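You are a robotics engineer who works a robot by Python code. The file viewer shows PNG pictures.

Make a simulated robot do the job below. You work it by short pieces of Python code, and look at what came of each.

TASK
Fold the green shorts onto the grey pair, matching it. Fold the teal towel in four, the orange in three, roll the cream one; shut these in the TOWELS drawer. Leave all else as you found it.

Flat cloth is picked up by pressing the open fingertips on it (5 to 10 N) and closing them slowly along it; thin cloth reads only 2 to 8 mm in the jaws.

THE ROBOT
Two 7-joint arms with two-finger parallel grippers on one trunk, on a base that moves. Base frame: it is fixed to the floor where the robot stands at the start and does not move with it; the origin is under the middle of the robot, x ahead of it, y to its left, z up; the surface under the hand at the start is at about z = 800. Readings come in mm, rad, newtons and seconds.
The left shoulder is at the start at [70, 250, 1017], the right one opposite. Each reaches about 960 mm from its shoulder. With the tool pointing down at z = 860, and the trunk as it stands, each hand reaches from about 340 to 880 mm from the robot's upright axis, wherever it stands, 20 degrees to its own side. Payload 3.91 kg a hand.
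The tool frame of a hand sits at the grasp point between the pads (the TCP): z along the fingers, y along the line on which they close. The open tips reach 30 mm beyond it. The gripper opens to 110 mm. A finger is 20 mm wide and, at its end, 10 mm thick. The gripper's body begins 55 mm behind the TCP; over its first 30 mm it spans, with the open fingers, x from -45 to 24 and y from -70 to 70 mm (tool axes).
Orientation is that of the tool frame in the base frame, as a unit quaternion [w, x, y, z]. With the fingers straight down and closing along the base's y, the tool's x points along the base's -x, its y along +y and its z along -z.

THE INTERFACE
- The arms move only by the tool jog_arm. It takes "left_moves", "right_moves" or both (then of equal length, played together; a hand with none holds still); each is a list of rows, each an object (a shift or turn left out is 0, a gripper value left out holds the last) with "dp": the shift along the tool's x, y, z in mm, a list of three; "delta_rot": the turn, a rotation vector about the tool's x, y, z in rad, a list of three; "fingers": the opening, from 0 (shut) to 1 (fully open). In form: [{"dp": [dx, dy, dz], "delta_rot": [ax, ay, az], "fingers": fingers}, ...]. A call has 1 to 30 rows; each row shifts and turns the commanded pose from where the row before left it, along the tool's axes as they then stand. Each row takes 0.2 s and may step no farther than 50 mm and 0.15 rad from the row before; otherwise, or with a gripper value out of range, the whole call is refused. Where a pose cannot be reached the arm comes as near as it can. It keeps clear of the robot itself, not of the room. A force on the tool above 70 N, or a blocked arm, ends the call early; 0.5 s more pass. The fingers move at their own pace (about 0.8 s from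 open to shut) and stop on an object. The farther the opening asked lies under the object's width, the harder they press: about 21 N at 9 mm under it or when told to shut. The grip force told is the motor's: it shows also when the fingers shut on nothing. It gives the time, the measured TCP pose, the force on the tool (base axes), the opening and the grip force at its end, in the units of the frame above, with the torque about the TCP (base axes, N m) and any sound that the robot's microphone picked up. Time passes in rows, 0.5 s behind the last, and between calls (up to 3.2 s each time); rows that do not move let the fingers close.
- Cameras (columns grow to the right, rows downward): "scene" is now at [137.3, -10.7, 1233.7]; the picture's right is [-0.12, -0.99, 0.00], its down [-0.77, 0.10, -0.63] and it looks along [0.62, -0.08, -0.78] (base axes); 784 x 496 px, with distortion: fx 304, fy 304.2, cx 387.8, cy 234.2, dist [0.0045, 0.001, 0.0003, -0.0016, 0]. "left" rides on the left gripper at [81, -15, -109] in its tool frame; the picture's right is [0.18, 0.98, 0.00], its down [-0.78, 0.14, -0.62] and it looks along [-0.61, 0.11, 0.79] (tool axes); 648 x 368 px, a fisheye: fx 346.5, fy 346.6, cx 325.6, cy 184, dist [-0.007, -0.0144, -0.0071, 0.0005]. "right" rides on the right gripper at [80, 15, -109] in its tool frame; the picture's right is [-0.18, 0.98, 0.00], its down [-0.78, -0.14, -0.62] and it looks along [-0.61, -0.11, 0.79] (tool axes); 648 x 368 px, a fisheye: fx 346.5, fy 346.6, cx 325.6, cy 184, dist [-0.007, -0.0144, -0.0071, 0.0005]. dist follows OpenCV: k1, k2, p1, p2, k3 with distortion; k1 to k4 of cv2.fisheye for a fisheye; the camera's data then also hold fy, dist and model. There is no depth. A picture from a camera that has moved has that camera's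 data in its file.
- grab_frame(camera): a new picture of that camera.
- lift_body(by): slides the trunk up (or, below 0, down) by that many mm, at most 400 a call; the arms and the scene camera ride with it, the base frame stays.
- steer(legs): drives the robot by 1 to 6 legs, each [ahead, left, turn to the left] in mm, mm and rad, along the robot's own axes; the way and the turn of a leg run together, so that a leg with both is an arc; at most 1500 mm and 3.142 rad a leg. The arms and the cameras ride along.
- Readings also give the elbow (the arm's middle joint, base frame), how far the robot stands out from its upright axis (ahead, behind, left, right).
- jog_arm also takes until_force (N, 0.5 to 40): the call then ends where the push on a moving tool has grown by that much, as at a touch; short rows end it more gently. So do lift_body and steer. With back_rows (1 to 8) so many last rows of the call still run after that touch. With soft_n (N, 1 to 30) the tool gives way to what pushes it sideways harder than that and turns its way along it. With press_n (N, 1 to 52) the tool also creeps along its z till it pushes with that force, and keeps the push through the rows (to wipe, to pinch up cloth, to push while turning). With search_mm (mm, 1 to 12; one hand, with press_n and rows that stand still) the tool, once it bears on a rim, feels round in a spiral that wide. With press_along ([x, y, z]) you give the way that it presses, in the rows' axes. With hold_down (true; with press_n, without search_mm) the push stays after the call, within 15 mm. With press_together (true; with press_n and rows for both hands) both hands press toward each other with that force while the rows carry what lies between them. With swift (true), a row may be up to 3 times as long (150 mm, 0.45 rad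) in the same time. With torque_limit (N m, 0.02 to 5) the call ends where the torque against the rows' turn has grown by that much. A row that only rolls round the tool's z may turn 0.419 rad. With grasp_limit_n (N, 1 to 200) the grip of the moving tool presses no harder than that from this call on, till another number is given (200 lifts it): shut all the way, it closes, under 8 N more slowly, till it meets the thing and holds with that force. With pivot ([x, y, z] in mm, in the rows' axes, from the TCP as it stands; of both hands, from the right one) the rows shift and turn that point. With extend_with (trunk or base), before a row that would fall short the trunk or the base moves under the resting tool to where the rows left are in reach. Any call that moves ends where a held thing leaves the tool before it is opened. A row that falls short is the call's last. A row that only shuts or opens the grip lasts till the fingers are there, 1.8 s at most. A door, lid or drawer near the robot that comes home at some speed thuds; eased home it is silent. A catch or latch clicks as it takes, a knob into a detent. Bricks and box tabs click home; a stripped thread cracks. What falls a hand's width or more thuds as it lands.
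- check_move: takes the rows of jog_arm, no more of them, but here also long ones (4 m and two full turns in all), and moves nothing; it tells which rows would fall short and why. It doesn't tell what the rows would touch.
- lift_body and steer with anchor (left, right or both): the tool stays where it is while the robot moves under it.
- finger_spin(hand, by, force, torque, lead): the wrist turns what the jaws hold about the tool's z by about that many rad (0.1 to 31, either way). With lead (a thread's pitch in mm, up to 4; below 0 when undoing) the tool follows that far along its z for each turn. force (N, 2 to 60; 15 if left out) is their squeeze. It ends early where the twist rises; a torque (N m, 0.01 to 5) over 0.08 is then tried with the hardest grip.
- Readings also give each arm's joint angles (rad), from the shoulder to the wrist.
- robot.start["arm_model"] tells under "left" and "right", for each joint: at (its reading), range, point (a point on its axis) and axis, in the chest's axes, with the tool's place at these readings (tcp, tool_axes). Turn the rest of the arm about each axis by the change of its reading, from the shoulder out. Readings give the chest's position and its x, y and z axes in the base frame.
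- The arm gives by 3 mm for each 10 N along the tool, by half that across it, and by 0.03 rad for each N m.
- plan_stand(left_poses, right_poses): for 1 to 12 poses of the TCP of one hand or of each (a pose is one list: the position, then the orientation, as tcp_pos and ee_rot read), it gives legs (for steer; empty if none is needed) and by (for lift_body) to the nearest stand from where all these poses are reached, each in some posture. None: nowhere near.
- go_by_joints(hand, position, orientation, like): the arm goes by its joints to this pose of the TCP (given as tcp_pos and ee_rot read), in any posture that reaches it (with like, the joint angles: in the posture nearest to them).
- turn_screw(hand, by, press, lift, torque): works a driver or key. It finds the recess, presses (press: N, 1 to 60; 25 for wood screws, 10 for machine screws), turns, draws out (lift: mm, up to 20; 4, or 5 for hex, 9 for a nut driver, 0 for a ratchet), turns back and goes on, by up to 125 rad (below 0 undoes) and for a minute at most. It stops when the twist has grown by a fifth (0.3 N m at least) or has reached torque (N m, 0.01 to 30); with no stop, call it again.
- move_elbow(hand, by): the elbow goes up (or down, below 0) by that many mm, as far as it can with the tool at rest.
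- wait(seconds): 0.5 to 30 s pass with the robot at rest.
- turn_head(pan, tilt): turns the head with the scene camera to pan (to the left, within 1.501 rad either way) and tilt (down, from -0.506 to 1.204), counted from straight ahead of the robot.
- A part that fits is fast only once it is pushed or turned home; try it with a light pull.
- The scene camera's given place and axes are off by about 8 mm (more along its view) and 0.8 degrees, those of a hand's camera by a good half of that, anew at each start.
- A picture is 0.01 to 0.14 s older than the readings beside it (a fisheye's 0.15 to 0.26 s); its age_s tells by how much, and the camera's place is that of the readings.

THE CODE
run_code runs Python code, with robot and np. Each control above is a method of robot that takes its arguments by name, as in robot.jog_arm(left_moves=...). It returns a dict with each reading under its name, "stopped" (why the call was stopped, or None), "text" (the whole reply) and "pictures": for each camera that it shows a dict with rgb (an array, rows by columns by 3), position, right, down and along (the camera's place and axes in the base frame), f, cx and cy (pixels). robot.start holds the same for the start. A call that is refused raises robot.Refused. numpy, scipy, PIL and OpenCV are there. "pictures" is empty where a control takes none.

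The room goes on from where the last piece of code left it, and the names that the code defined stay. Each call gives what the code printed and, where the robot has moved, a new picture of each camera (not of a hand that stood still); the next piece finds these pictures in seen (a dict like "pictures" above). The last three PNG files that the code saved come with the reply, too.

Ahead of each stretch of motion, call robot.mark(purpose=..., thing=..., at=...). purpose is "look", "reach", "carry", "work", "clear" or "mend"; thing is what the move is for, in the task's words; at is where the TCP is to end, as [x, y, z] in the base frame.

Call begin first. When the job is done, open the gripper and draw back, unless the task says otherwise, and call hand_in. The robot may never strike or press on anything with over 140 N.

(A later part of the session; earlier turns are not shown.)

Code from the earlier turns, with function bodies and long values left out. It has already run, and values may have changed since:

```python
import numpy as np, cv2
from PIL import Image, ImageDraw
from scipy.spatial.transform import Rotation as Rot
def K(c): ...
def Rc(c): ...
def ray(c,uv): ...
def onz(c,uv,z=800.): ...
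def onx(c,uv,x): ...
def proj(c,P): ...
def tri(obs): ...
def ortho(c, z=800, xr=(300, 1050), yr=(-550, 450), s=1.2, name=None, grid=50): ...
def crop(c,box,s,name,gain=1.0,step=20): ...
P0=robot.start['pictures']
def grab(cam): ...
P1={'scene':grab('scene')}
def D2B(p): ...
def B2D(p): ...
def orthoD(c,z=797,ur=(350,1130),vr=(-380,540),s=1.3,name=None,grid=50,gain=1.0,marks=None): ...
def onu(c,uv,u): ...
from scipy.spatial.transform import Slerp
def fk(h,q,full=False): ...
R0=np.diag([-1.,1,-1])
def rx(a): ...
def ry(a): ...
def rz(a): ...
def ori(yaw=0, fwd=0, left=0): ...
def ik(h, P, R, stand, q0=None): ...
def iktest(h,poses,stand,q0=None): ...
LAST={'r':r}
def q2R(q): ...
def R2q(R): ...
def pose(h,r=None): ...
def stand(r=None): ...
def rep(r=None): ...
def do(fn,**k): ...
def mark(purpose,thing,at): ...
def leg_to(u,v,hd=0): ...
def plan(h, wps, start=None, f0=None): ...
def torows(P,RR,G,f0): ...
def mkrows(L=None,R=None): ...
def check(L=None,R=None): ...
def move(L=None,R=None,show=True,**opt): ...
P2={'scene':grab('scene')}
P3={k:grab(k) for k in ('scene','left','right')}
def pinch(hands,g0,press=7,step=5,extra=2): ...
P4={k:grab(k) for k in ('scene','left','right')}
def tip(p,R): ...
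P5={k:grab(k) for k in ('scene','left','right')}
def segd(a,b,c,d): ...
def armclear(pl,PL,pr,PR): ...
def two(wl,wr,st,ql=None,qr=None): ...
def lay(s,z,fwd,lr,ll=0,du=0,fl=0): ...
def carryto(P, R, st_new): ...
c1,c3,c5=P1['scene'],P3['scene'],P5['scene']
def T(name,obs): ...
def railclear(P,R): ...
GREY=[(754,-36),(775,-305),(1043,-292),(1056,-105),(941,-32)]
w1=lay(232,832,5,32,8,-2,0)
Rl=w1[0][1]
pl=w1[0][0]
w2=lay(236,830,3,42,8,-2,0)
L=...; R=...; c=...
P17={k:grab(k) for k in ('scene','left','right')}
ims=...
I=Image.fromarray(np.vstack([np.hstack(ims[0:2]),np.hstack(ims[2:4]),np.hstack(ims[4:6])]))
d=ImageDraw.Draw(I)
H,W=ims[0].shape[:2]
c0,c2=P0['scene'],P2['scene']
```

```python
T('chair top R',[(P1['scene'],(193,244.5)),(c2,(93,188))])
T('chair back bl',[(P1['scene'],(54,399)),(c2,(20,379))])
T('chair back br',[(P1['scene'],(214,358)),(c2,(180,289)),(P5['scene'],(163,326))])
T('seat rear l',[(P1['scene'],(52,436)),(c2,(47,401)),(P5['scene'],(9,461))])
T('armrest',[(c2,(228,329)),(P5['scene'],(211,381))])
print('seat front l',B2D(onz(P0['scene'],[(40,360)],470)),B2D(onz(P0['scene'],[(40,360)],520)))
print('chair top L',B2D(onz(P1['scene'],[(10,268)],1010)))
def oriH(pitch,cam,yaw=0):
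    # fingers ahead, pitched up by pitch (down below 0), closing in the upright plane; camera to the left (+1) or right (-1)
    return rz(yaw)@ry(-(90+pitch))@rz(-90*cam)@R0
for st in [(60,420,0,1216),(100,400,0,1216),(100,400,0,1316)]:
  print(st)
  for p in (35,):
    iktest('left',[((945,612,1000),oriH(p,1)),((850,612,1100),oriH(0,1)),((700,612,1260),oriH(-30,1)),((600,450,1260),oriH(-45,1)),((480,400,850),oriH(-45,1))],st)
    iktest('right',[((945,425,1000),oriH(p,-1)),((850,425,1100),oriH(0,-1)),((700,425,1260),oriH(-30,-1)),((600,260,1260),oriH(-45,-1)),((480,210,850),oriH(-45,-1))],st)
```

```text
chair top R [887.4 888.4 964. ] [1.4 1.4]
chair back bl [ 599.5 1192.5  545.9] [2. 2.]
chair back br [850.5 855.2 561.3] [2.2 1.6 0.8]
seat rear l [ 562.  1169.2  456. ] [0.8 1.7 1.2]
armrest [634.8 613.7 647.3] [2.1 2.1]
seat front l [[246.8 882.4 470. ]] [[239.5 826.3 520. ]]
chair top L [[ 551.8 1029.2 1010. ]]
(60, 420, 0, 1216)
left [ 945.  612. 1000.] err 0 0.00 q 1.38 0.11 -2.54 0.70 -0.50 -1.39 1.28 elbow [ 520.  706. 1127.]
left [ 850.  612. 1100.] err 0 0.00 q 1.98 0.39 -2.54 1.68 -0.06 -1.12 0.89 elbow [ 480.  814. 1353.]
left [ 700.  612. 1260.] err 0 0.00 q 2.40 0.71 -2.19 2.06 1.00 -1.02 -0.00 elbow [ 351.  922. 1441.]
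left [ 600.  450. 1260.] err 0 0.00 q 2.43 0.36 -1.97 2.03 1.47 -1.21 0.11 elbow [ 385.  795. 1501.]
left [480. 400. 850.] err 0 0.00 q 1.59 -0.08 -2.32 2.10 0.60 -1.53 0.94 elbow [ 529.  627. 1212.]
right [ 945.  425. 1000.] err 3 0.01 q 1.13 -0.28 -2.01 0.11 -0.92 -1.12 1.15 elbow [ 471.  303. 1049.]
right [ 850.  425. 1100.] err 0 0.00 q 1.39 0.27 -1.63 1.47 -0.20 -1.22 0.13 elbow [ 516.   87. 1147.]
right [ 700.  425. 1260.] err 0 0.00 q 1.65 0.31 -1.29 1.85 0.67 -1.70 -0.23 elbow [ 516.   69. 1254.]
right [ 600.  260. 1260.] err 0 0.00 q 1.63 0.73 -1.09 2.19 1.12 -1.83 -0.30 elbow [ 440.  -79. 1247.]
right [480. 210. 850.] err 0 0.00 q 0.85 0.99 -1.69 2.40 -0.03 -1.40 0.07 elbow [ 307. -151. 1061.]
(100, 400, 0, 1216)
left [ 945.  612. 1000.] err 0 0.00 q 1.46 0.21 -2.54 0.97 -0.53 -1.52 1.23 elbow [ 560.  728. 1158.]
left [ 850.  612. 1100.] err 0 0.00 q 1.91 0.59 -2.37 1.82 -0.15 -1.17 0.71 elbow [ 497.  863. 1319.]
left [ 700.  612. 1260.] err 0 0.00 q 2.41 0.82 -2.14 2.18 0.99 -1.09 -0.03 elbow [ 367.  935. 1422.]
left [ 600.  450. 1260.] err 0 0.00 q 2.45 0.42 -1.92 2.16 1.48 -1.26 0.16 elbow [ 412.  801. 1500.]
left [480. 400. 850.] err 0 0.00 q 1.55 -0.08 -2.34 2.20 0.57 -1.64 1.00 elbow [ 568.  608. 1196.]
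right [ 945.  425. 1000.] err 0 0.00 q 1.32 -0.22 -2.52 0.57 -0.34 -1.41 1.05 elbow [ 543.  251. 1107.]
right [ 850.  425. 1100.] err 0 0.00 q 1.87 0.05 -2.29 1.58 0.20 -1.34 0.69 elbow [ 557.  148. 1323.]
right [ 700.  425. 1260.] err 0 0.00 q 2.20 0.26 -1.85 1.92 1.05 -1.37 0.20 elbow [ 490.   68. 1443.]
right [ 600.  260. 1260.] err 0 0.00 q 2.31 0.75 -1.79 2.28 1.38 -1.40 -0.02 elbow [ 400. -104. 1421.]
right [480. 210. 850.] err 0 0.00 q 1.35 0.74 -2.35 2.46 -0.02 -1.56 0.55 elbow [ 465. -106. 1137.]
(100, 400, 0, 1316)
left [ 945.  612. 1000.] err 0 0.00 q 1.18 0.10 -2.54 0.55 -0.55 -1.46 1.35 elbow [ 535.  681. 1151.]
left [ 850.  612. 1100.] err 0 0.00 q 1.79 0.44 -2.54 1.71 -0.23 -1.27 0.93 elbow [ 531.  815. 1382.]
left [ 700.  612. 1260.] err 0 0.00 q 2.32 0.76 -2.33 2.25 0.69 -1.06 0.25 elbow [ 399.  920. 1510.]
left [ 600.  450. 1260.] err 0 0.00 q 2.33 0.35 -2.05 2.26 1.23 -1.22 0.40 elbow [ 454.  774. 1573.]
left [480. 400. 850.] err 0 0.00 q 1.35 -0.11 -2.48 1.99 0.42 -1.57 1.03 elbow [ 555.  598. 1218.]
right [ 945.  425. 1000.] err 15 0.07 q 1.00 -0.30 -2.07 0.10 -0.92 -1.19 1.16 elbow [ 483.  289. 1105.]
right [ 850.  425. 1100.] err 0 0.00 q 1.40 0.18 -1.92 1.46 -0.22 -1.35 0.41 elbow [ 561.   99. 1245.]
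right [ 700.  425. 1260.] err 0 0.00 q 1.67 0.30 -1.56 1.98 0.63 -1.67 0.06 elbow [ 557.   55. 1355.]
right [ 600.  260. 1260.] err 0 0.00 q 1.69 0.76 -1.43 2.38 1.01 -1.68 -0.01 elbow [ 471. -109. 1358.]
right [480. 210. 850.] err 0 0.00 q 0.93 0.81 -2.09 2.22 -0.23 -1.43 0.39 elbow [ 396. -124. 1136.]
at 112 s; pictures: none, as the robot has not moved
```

```python
mark('reach','teal towel',(880,425,960))
r=do('steer',legs=[leg_to(100,410,0)]);rep()
r=do('turn_head',pan=0.0,tilt=0.72)
P18={'scene':grab('scene')}
crop(P18['scene'],(250,70,560,240),4.5,'a.png',gain=1.3)
```

```text
t 114.7 stopped: None stand [  98.1  404.7   -0.2 1212.9]
  left [ 415.   473.6 1000.4] z 0.00 0.00 -1.00 y -0.11 0.99 0.00 F [-0.   0.4 -0.1] gap 40.6 gf 0.1 q 1.42 0.48 -1.52 2.44 1.47 -1.66 2.06 elb [ 531.  824. 1160.]
  right [ 668.    67.5 1001.9] z 0.06 0.26 -0.96 y -0.10 0.96 0.25 F [0.2 0.5 0.5] gap 39.5 gf 0.0 q 1.40 1.14 -1.42 1.83 1.67 -1.37 0.57 elb [ 353. -198. 1184.]
at 116 s; pictures: scene, right, left, a.png
```

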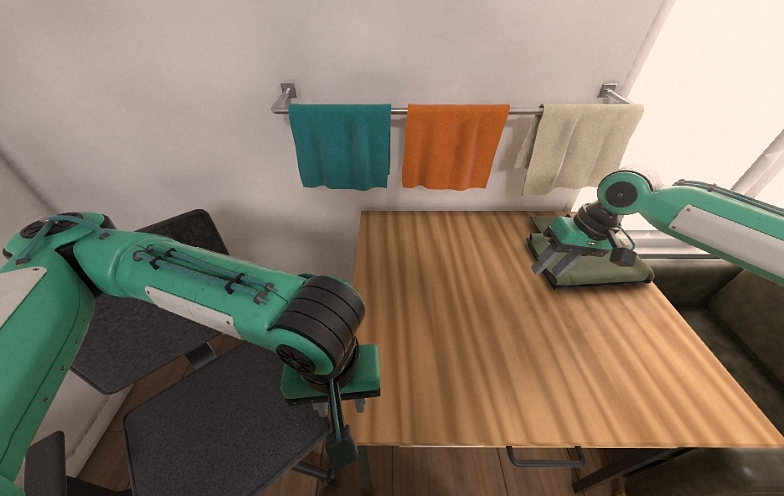

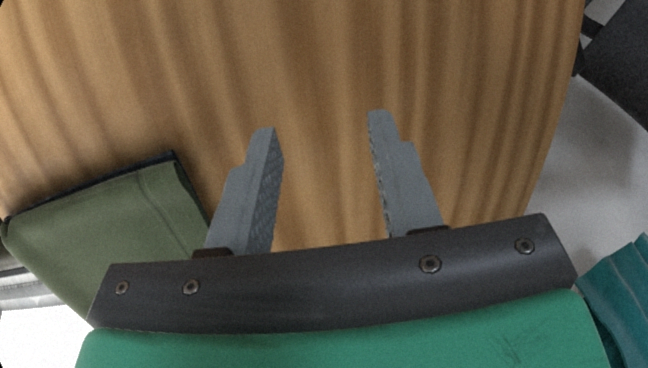

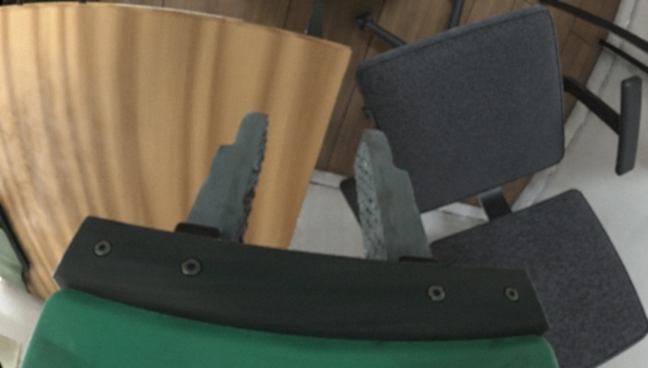

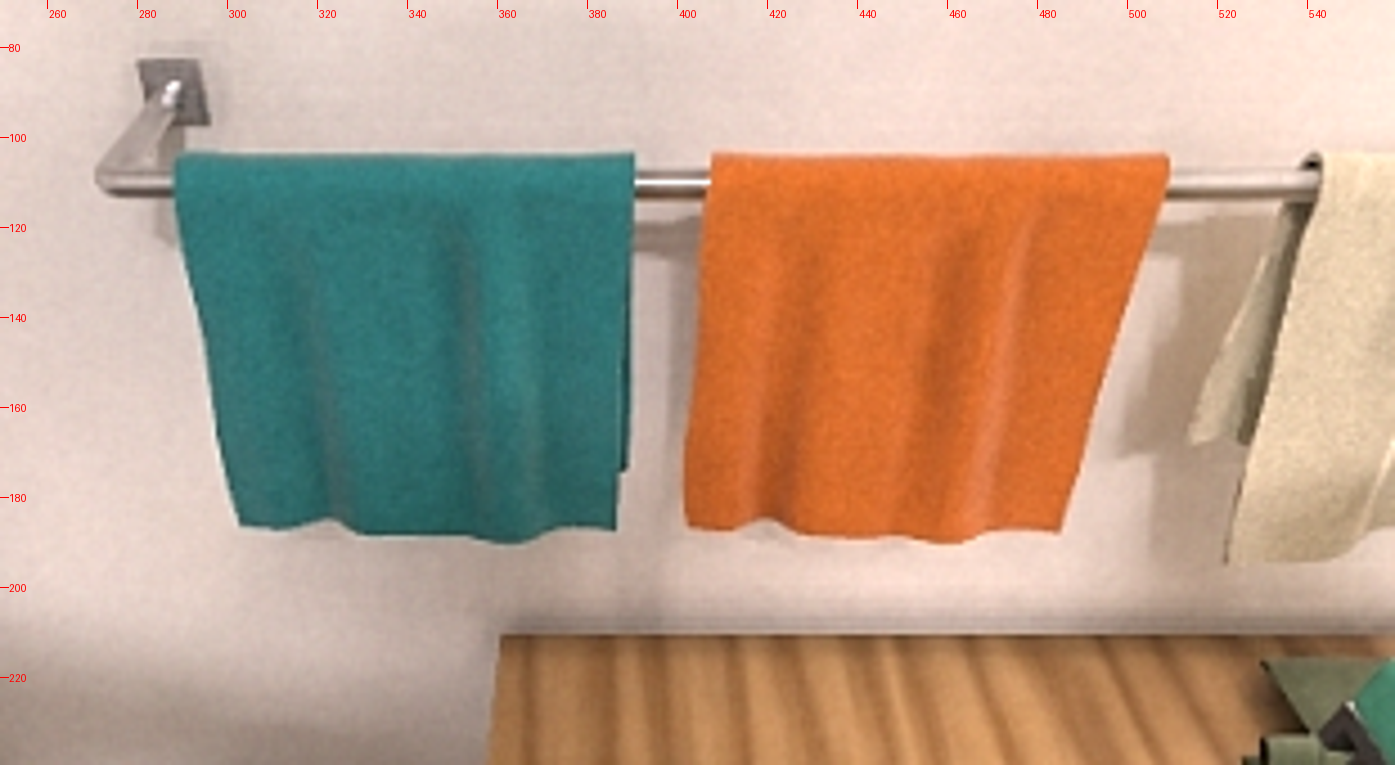

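```python
c18=P18['scene']
T('teal bl',[(c1,(272.5,235.5)),(c3,(202,158)),(c5,(182,189.5)),(c18,(302.5,186))])
T('teal br',[(c1,(338.5,241.5)),(c3,(288,155)),(c5,(280.5,184.5)),(c18,(386,187))])
T('or bl',[(c1,(351.5,243)),(c3,(304,153)),(c5,(298,183)),(c18,(402,186))])
T('or br',[(c1,(427,250)),(c3,(386,152.5)),(c5,(391,180)),(c18,(485,187.5))])
T('handle L',[(c0,(339.5,292.5)),(c2,(401.5,395.5)),(c18,(512,461))])
T('handle R',[(c0,(409.5,302)),(c2,(461.5,389)),(c18,(584,462))])
print('top',onu(c18,[(288,108),(390,108),(407.5,108),(509,108)],958))
RLp,RRp=oriH(38,1),oriH(38,-1)
def mid(Ra,Rb,t): return Slerp([0,1],Rot.from_matrix([Ra,Rb]))(t).as_matrix()
L=[(12,(690,570,1000),mid(pose('left')[1],RLp,.52),50),(12,(895,612,968),RLp,50)]
R=[(12,(790,290,1000),mid(pose('right')[1],RRp,.52),50),(12,(895,424,968),RRp,50)]
c=check(L,R)
```

```text
teal bl [952.5 635.4 994.9] [1.  1.4 0.7 1.3]
teal br [950.7 408.9 993.7] [2.4 1.7 0.7 1.6]
or bl [952.1 366.4 994.6] [0.4 1.  0.3 0.5]
or br [943.  141.2 993.9] [3.3 4.7 0.4 2.4]
handle L [402.1 158.  703.9] [0.9 1.  0.5]
handle R [398.2  22.  713. ] [0.8 1.4 1.3]
top [[ 958.   632.3 1199.6]
 [ 958.   400.  1199.7]
 [ 958.   360.  1199.7]
 [ 958.   127.9 1199.4]]
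check(24 rows): every row is in reach
at 116 s; pictures: scene
```

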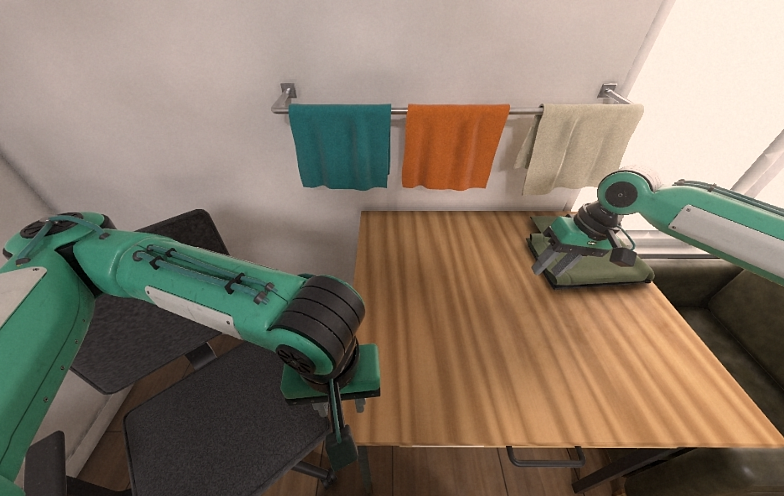

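```python
RLp,RRp=oriH(35,1),oriH(35,-1)
L=[(12,(690,570,1010),mid(pose('left')[1],RLp,.52),60),(12,(885,615,998),RLp,70)]
R=[(12,(790,290,1010),mid(pose('right')[1],RRp,.52),60),(12,(885,427,998),RRp,70)]
c=check(L,R)
if 'every row' in c['text']:
    mark('reach','teal towel',(885,427,998))
    move(L,R)
P19={k:grab(k) for k in ('scene','left','right')}
```

```text
check(24 rows): every row is in reach
t 121.6 stopped: None stand [  98.1  404.6   -0.2 1213.1]
  left [885.5 614.3 997.6] z 0.82 0.00 0.57 y -0.57 0.00 0.82 F [-0.1  0.4  0.2] gap 70.3 gf 0.0 q 1.50 0.35 -2.44 1.28 -0.65 -1.66 1.07 elb [ 550.  781. 1172.]
  right [885.1 426.6 997.3] z 0.82 -0.00 0.57 y 0.57 -0.01 -0.82 F [0.  0.  0.2] gap 69.4 gf 0.0 q 1.32 0.00 -2.14 1.00 -0.69 -1.57 0.78 elb [ 555.  174. 1104.]
  >> left joints allow a turn about the tool's z of: [4.014, -2.094]
  >> right joints allow a turn about the tool's z of: [2.269, -4.014]
at 122 s; pictures: scene, right, left
```

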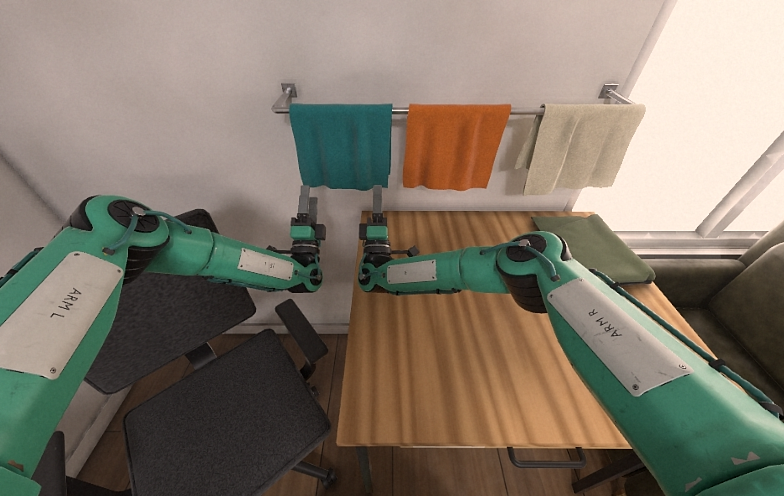

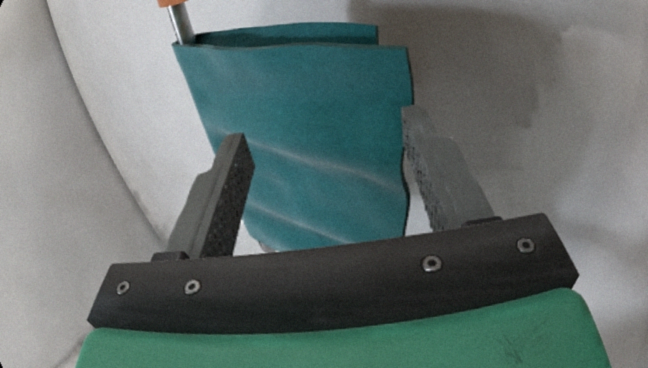

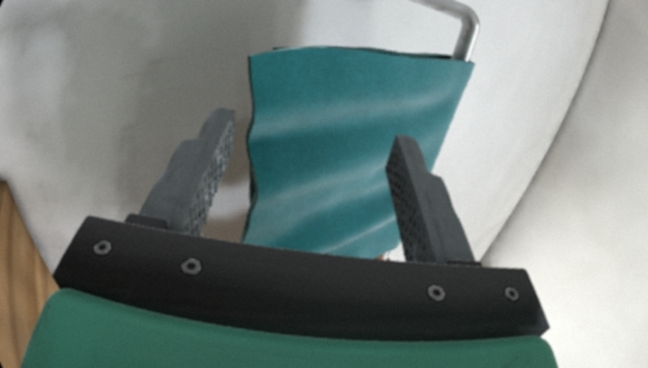

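```python
T('bl',[(c18,(302.5,186)),(P19['left'],(249,56.5))])
T('br',[(c18,(386,187)),(P19['right'],(409,47))])
T('br back',[(c18,(388.5,174)),(P19['right'],(378,25))])
for u in (945,955,965): print(u,onu(P19['left'],[(249,56.5),(250,85),(252,112)],u).round().tolist(),onu(P19['right'],[(409,47),(412,85),(378,25)],u).round().tolist())
print(onu(P19['left'],[(463,60)],968),onu(P19['right'],[(186,40)],968))
```

```text
bl [957.  638.9 992.6] [0.8 0.8]
br [959.3 403.8 990. ] [7. 7.]
br back [ 980.   397.3 1017.5] [6.3 6.3]
945 [[945.0, 644.0, 987.0], [945.0, 629.0, 989.0], [945.0, 614.0, 992.0]] [[945.0, 392.0, 985.0], [945.0, 411.0, 985.0], [945.0, 382.0, 999.0]]
955 [[955.0, 640.0, 992.0], [955.0, 625.0, 994.0], [955.0, 608.0, 997.0]] [[955.0, 395.0, 989.0], [955.0, 416.0, 989.0], [955.0, 385.0, 1005.0]]
965 [[965.0, 637.0, 997.0], [965.0, 620.0, 999.0], [965.0, 603.0, 1002.0]] [[965.0, 399.0, 994.0], [965.0, 420.0, 994.0], [965.0, 387.0, 1010.0]]
[[ 968.   633.  1206.8]] [[ 968.   389.7 1200.3]]
at 122 s; pictures: none, as the robot has not moved
```

```python
def toolpts(h,pts,r=None):
    p,R=pose(h,r);return D2B(p+np.array(pts,float)@R.T)
def overlay(c,P,box,s,name,gain=1.5):
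    crop(c,box,s,name,gain);I=Image.open(name);d=ImageDraw.Draw(I)
    for u,v in proj(c,P):
        x,y=(u+.5-box[0])*s,(v+.5-box[1])*s;d.ellipse([x-3,y-3,x+3,y+3],outline='yellow')
    I.save(name)
for h,n in (('left','a.png'),('right','b.png')):
    g=LAST['r'][h+'_finger_gap']/2
    pts=[(x,s*y,z) for s in (1,-1) for x,y,z in [(10,g,30),(-10,g,30),(10,g+10,30),(10,g,0),(-10,g,0),(10,g,-30)]]
    overlay(P19[h],toolpts(h,pts),(140,80,520,280),3.6,n,2.0)
```

```text
at 122 s; pictures: a.png, b.png
```

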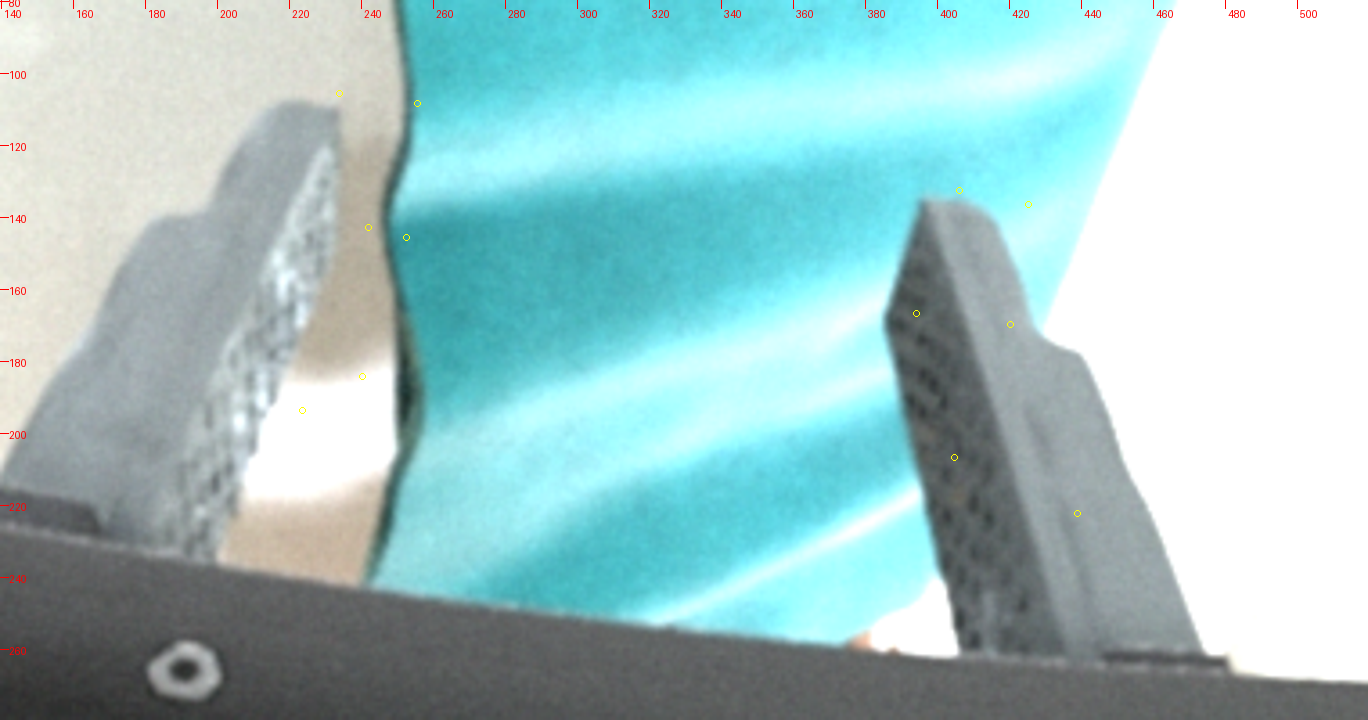

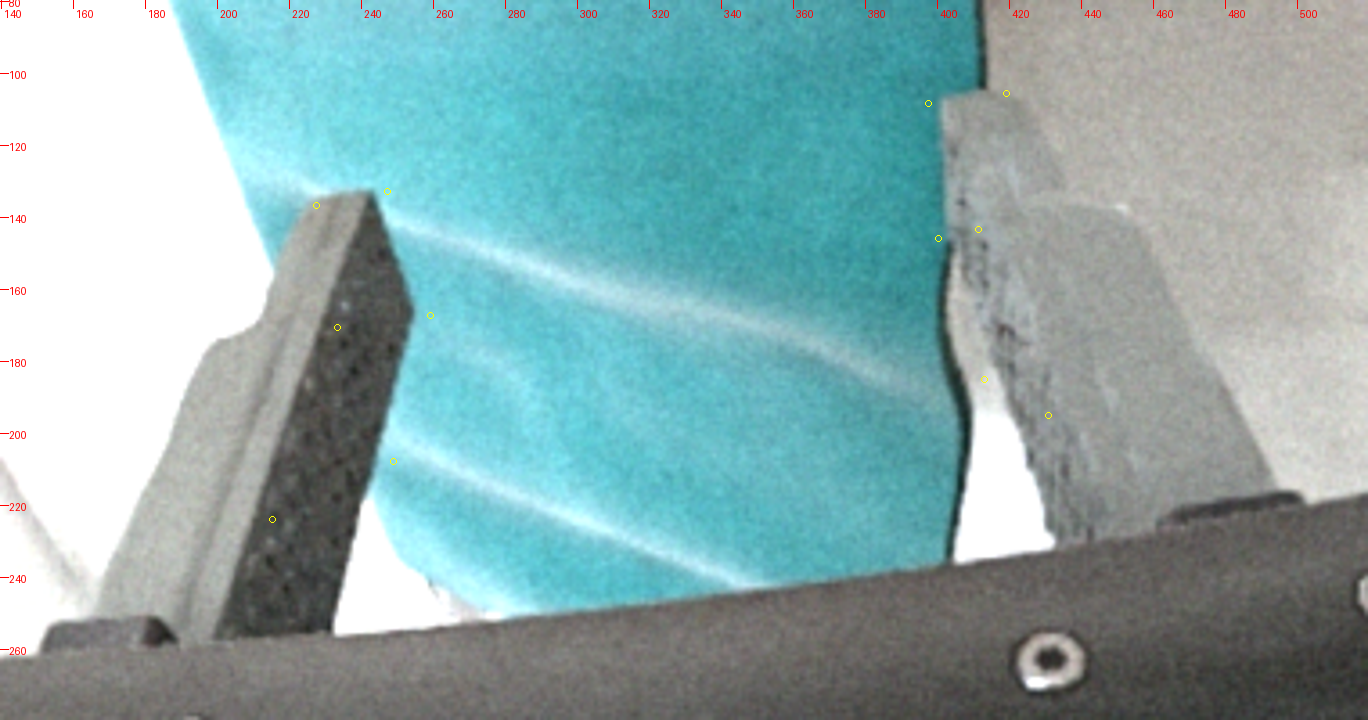

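```python
def grab(cam):
    c=dict(robot.grab_frame(camera=cam)['pictures'][cam])
    if cam=='left':
        R=q2R(LAST['r']['left_ee_rot']);c['position']=np.array(c['position'])+6.5*R[:,1]+0.7*R[:,0]
    return c
def snap(): return {k:grab(k) for k in ('scene','left','right')}
L=[(6,(946,618,1003),RLp,70),(6,None,None,0),(2,)]
R=[(6,(947,421,997),RRp,70),(6,None,None,0),(2,)]
c=check(L,R)
if 'every row' in c['text']:
    mark('reach','teal towel',(947,421,997))
    move(L,R)
P20=snap()
```

```text
check(14 rows): every row is in reach
t 126.5 stopped: None stand [  98.1  404.6   -0.2 1213.6]
  left [ 945.4  618.  1002.9] z 0.82 0.00 0.58 y -0.58 -0.01 0.82 F [-0.3  0.3  0. ] gap 3.1 gf 21.4 q 1.36 0.35 -2.15 1.01 -0.86 -1.42 1.06 elb [ 540.  781. 1122.]
  right [947.7 421.2 997.3] z 0.82 0.00 0.57 y 0.57 0.00 -0.82 F [-0.1 -0.   0.1] gap 3.4 gf 21.0 q 1.27 -0.10 -2.15 0.64 -0.70 -1.37 0.94 elb [ 546.  216. 1085.]
  >> left joints allow a turn about the tool's z of: [4.189, -1.92]
  >> right joints allow a turn about the tool's z of: [2.094, -4.014]
at 127 s; pictures: scene, right, left
```

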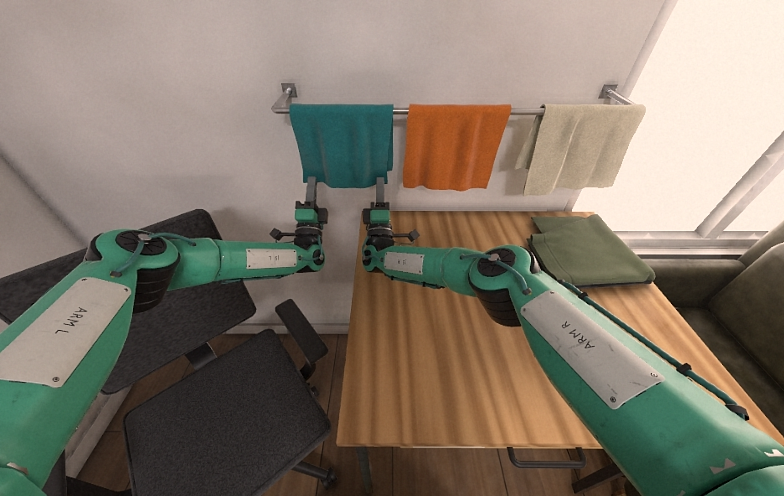

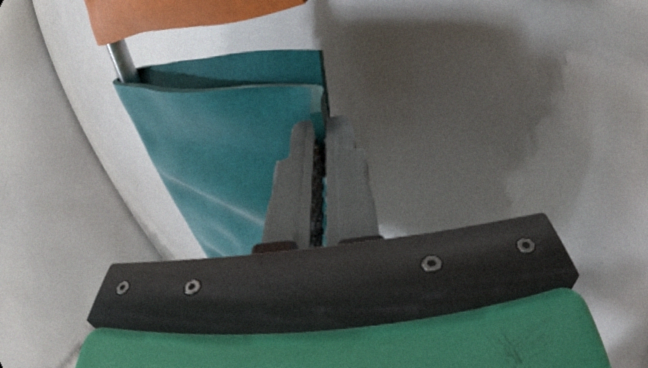

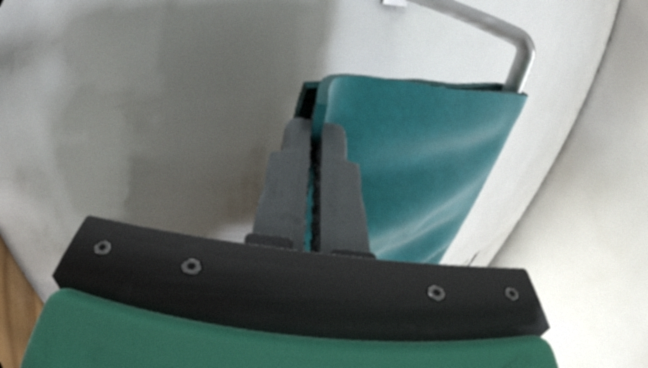

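```python
def HH(u,vc,z,pitch,w=200,yaw=0):
    # fingertip midpoint (u,vc,z); both hands
    out=[]
    for cam in (1,-1):
        R=oriH(pitch,cam,yaw);p=np.array([u,vc,z],float)+rz(yaw)@[0,cam*w/2,0]
        out.append((tip(p,R),R))
    return out
def both(seq):
    return [(s[0],*s[1][0],*s[2:]) for s in seq],[(s[0],*s[1][1],*s[2:]) for s in seq]
def go(seq,purpose,thing,**k):
    L,R=both(seq);c=check(L,R)
    if 'every row' in c['text']:
        mark(purpose,thing,seq[-1][1][1][0]);return move(L,R,**k)
seq=[(6,HH(880,519.5,1060,22,198)),(6,HH(800,519.5,1190,0,199)),(6,HH(750,519.5,1330,-22,200)),(5,HH(670,512,1380,-36,200)),(5,HH(590,490,1350,-40,200))]
go(seq,'carry','teal towel')
P21=snap()
```

```text
check(28 rows): every row is in reach
t 132.7 stopped: None stand [  98.1  404.6   -0.2 1212.7]
  left [ 567.4  592.8 1370.4] z 0.77 -0.01 -0.64 y 0.64 0.00 0.77 F [-0.1  0.1 -0.2] gap 2.8 gf 21.0 q 2.63 0.85 -1.82 2.22 1.61 -1.41 -0.22 elb [ 309.  945. 1454.]
  right [ 564.2  388.8 1367.5] z 0.77 -0.00 -0.64 y -0.64 -0.00 -0.77 F [0.2 0.1 0. ] gap 3.1 gf 20.8 q 2.26 0.40 -1.41 2.05 1.45 -1.73 0.06 elb [ 458.   21. 1456.]
  >> left joints allow a turn about the tool's z of: [2.793, -3.142]
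  >> right joints allow a turn about the tool's z of: [2.967, -2.967]
at 134 s; pictures: scene, right, left
```

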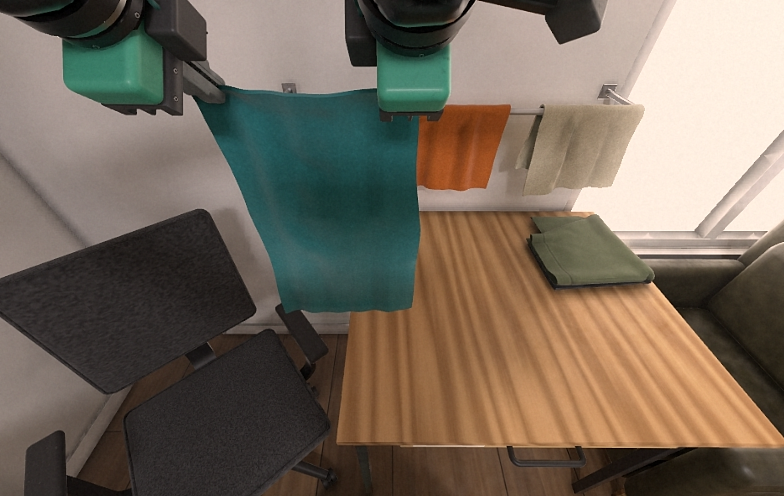

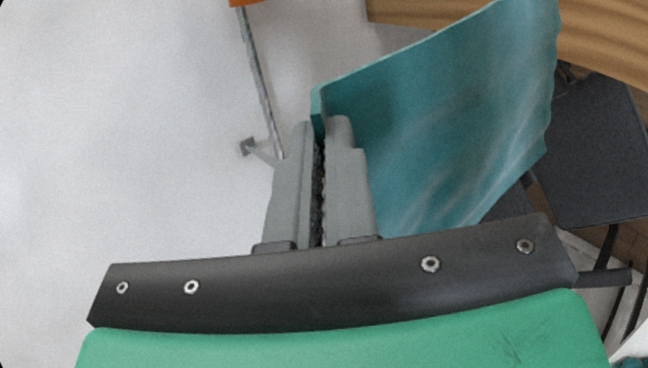

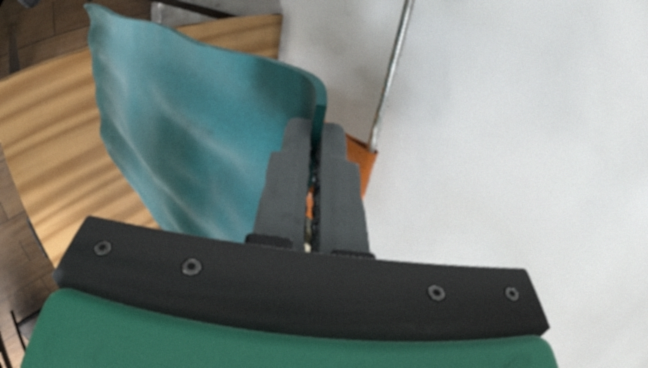

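```python
P21=snap()
crop(P21['scene'],(180,70,440,330),4,'a.png',gain=1.3)
crop(P21['left'],(40,0,360,240),3.5,'b.png',gain=1.5)
crop(P21['right'],(290,0,600,240),3.5,'c.png',gain=1.5)
```

```text
at 138 s; pictures: a.png, b.png, c.png
```

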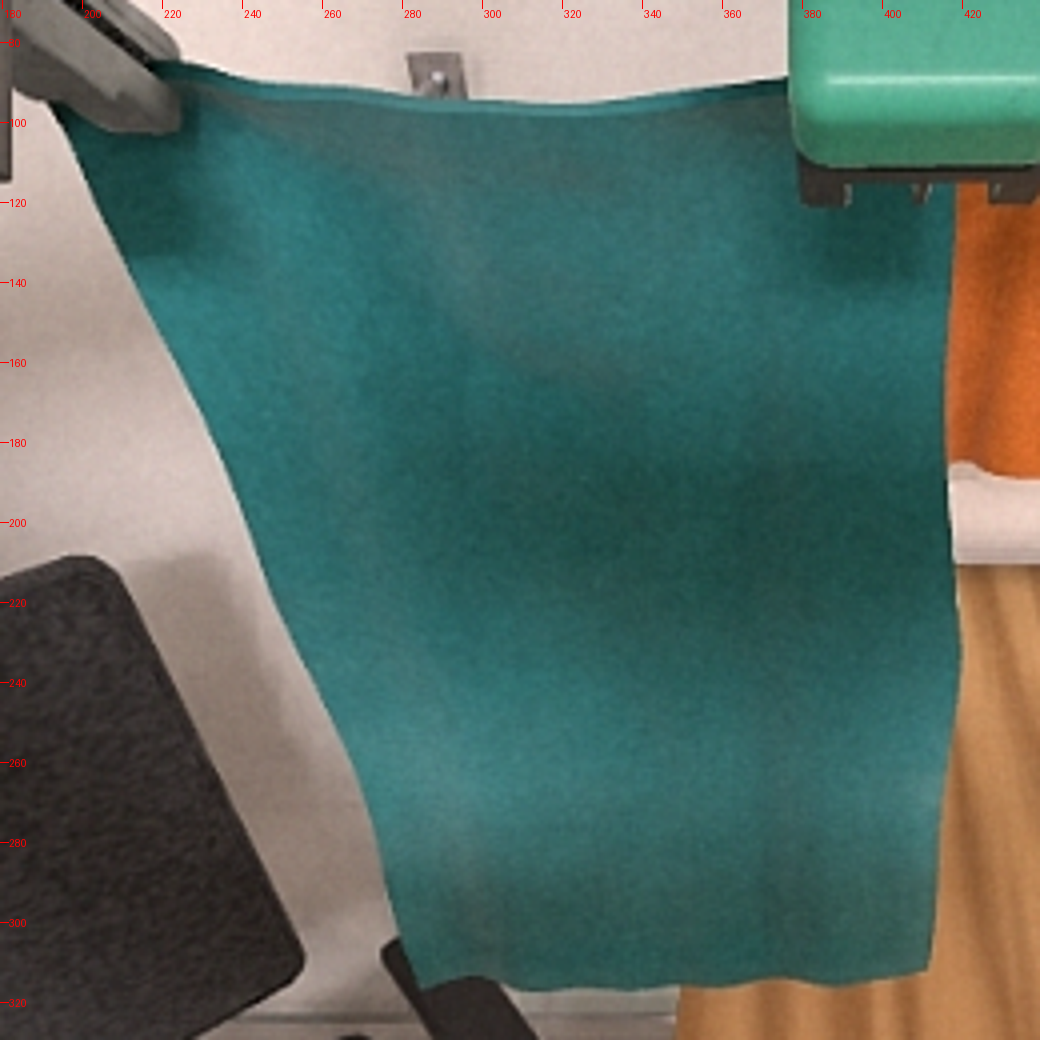

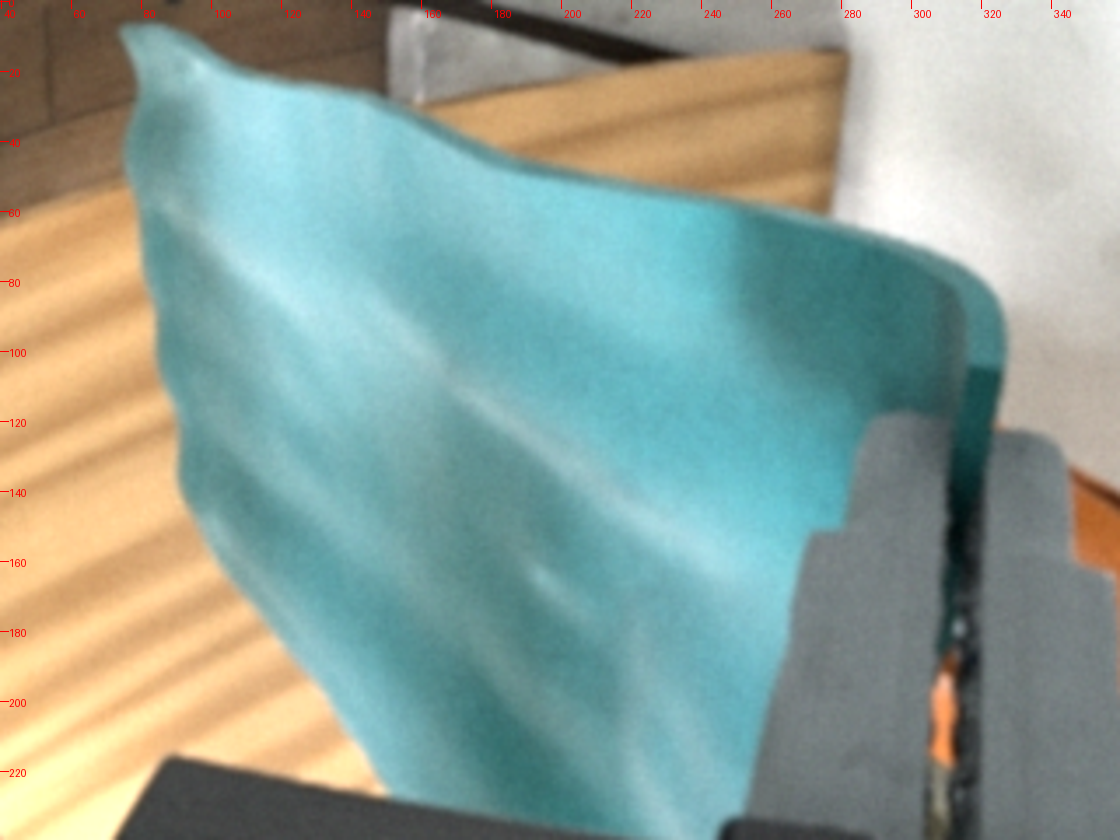

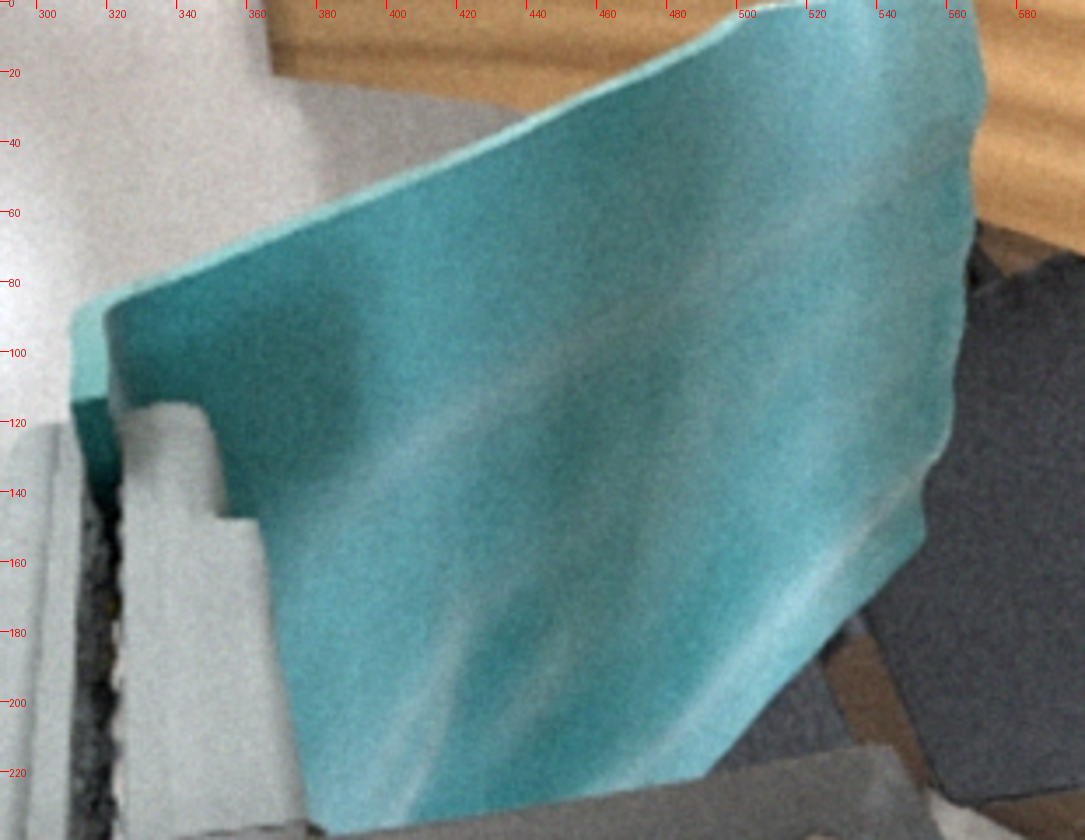

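```python
T('bl',[(P21['scene'],(284.5,316.5)),(P21['left'],(74,8)),(P21['right'],(554,152))])
T('br',[(P21['scene'],(411.5,311.5)),(P21['left'],(90,138))])
print(onu(P21['scene'],[(284.5,316.5),(411.5,311.5)],600))
```

```text
bl [571.9 601.3 950.1] [0.7 1.6 1.1]
br [587.8 370.7 921.4] [15.9 15.9]
[[600.  617.7 908.7]
 [600.  360.3 925.3]]
at 138 s; pictures: none, as the robot has not moved
```

```python
seq=[(12,HH(535,335,1235,-46,201)),(4,HH(545,330,1194,-46,201)),(14,HH(752,330,992,-46,201))]
go(seq,'work','teal towel')
P22=snap()
orthoD(P22['scene'],z=802,name='a.png',gain=1.4,ur=(400,900),vr=(100,540),s=2.2)
```

```text
check(30 rows): right hand would fall short: row 15, 16 (row 15: joint 4 at its end (1 is at the shoulder); short by 10.0 mm and 0.0 rad; another posture of the arm reaches the last pose; with extend_with the robot looks for a place from which the rows are in reach)
at 138 s; pictures: scene, a.png
```

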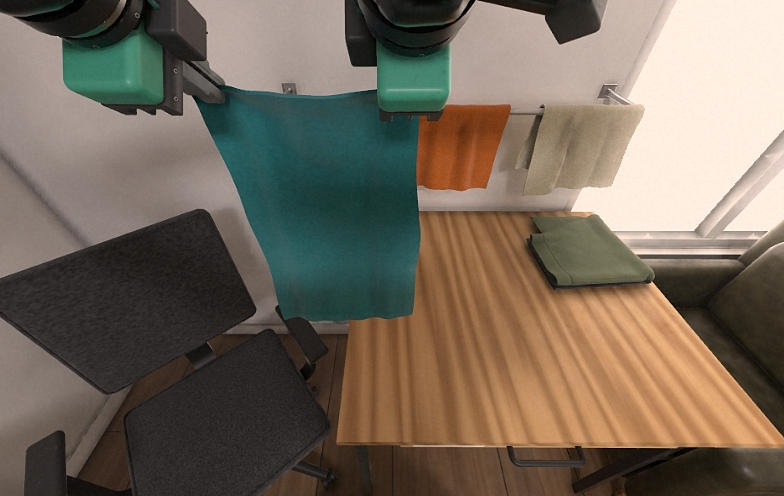

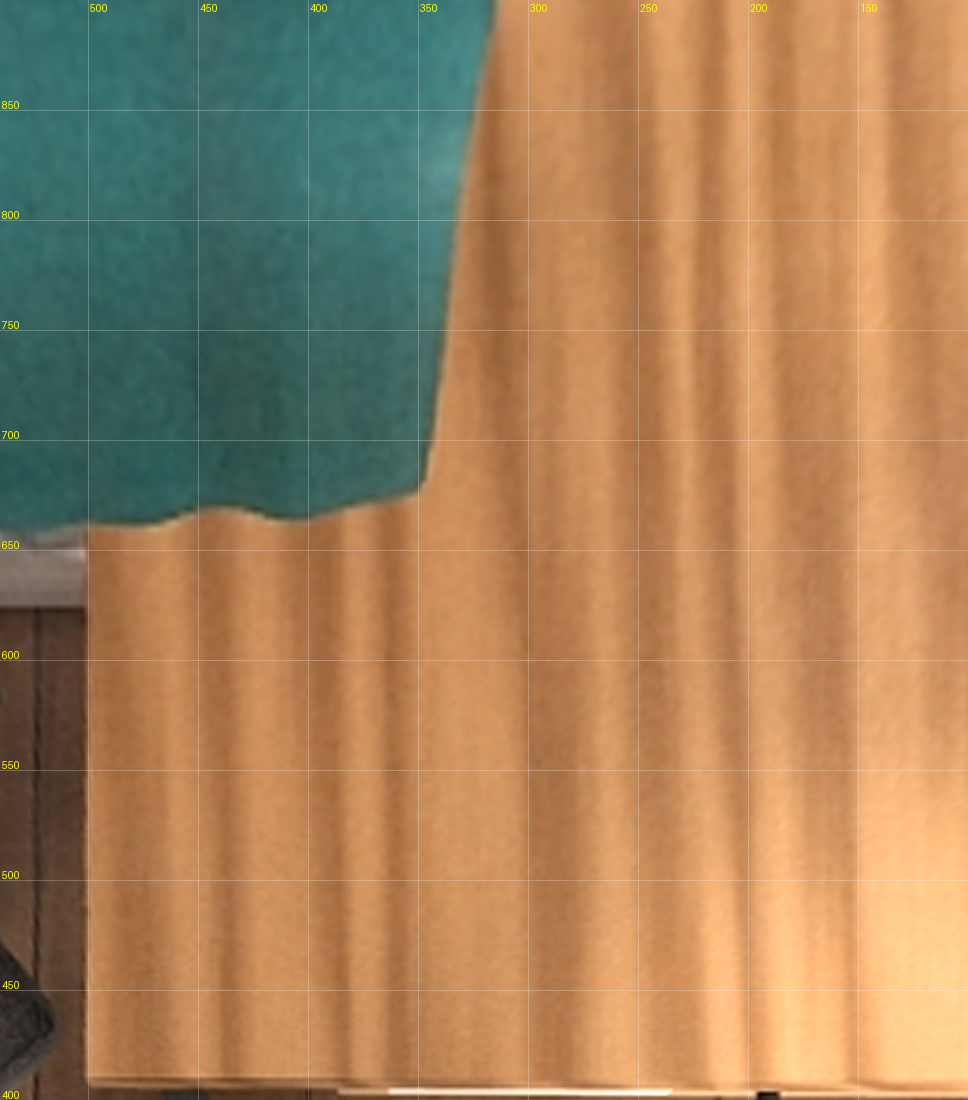

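```python
seq=[(12,HH(562,348,1235,-46,201)),(4,HH(573,345,1194,-46,201)),(14,HH(780,345,992,-46,201))]
go(seq,'work','teal towel')
P22=snap()
orthoD(P22['scene'],z=802,name='a.png',gain=1.4,ur=(400,900),vr=(100,540),s=2.2)
```

```text
check(30 rows): every row is in reach
t 144.7 stopped: None stand [  98.1  404.6   -0.2 1214.1]
  left [ 758.   446.5 1011.8] z 0.69 0.00 -0.72 y 0.72 -0.00 0.69 F [-0.1  0.2  0.1] gap 2.8 gf 21.6 q 1.97 0.26 -2.22 1.83 0.94 -1.01 0.31 elb [ 536.  744. 1355.]
  right [ 759.4  247.4 1012.2] z 0.70 0.00 -0.72 y -0.72 0.00 -0.70 F [ 0.1 -0.2  0.3] gap 3.1 gf 21.1 q 1.61 0.71 -1.79 1.95 0.74 -1.20 -0.10 elb [ 485.  -90. 1223.]
  >> left joints allow a turn about the tool's z of: [3.491, -4.189]
  >> right joints allow a turn about the tool's z of: [4.538, -3.316]
at 145 s; pictures: scene, right, left, a.png
```

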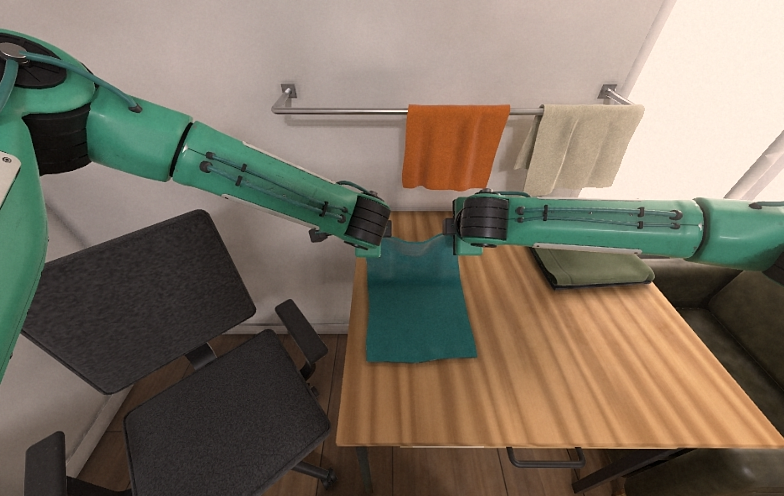

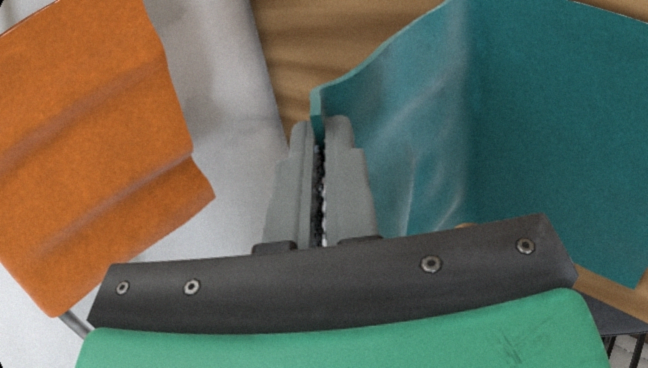

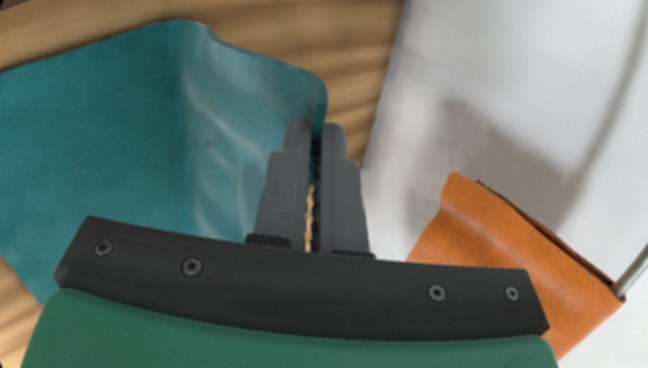

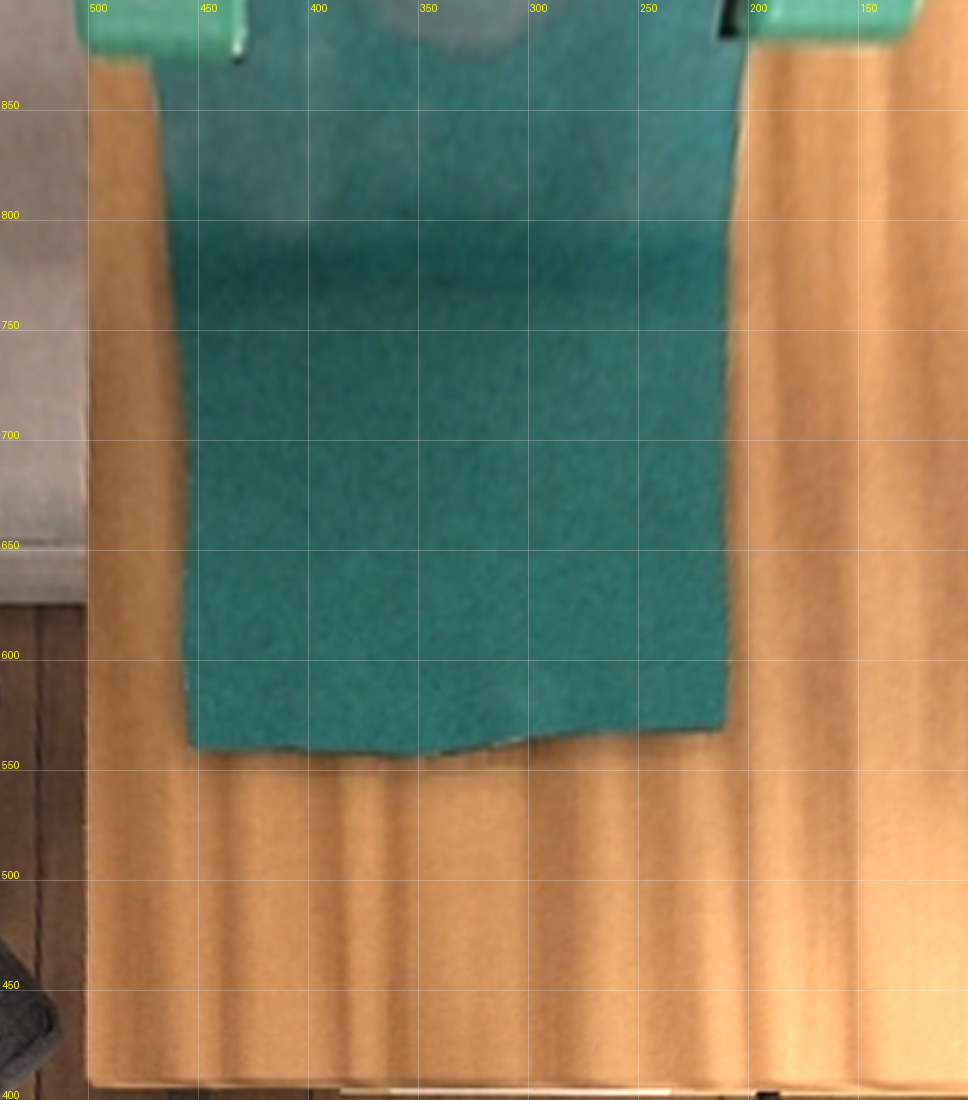

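```python
seq=[(7,HH(690,342,915,-46,202,0.7)),(8,HH(590,338,824,-44,203,1.5))]
go(seq,'work','teal towel')
P23=snap()
orthoD(P23['scene'],z=806,name='a.png',gain=1.4,ur=(450,850),vr=(130,540),s=2.4)
crop(P23['left'],(130,0,560,260),3,'b.png',gain=1.5)
crop(P23['right'],(90,0,520,260),3,'c.png',gain=1.5)
```

```text
check(15 rows): every row is in reach
t 148.3 stopped: None stand [  98.1  404.6   -0.2 1213.3]
  left [566.5 437.8 845. ] z 0.72 0.02 -0.70 y 0.70 0.01 0.72 F [-0.1 -0.   0.1] gap 2.8 gf 20.9 q 1.51 0.18 -2.26 2.12 0.44 -1.52 0.75 elb [ 565.  715. 1179.]
  right [570.1 236.3 845. ] z 0.72 0.02 -0.70 y -0.70 -0.02 -0.72 F [0.2 0.1 0.5] gap 3.1 gf 20.9 q 1.24 0.79 -2.03 2.28 0.10 -1.40 0.28 elb [ 447. -113. 1110.]
  >> left joints allow a turn about the tool's z of: [4.014, -4.014]
  >> right joints allow a turn about the tool's z of: [4.538, -3.665]
at 148 s; pictures: scene, right, left, a.png, b.png, c.png
```

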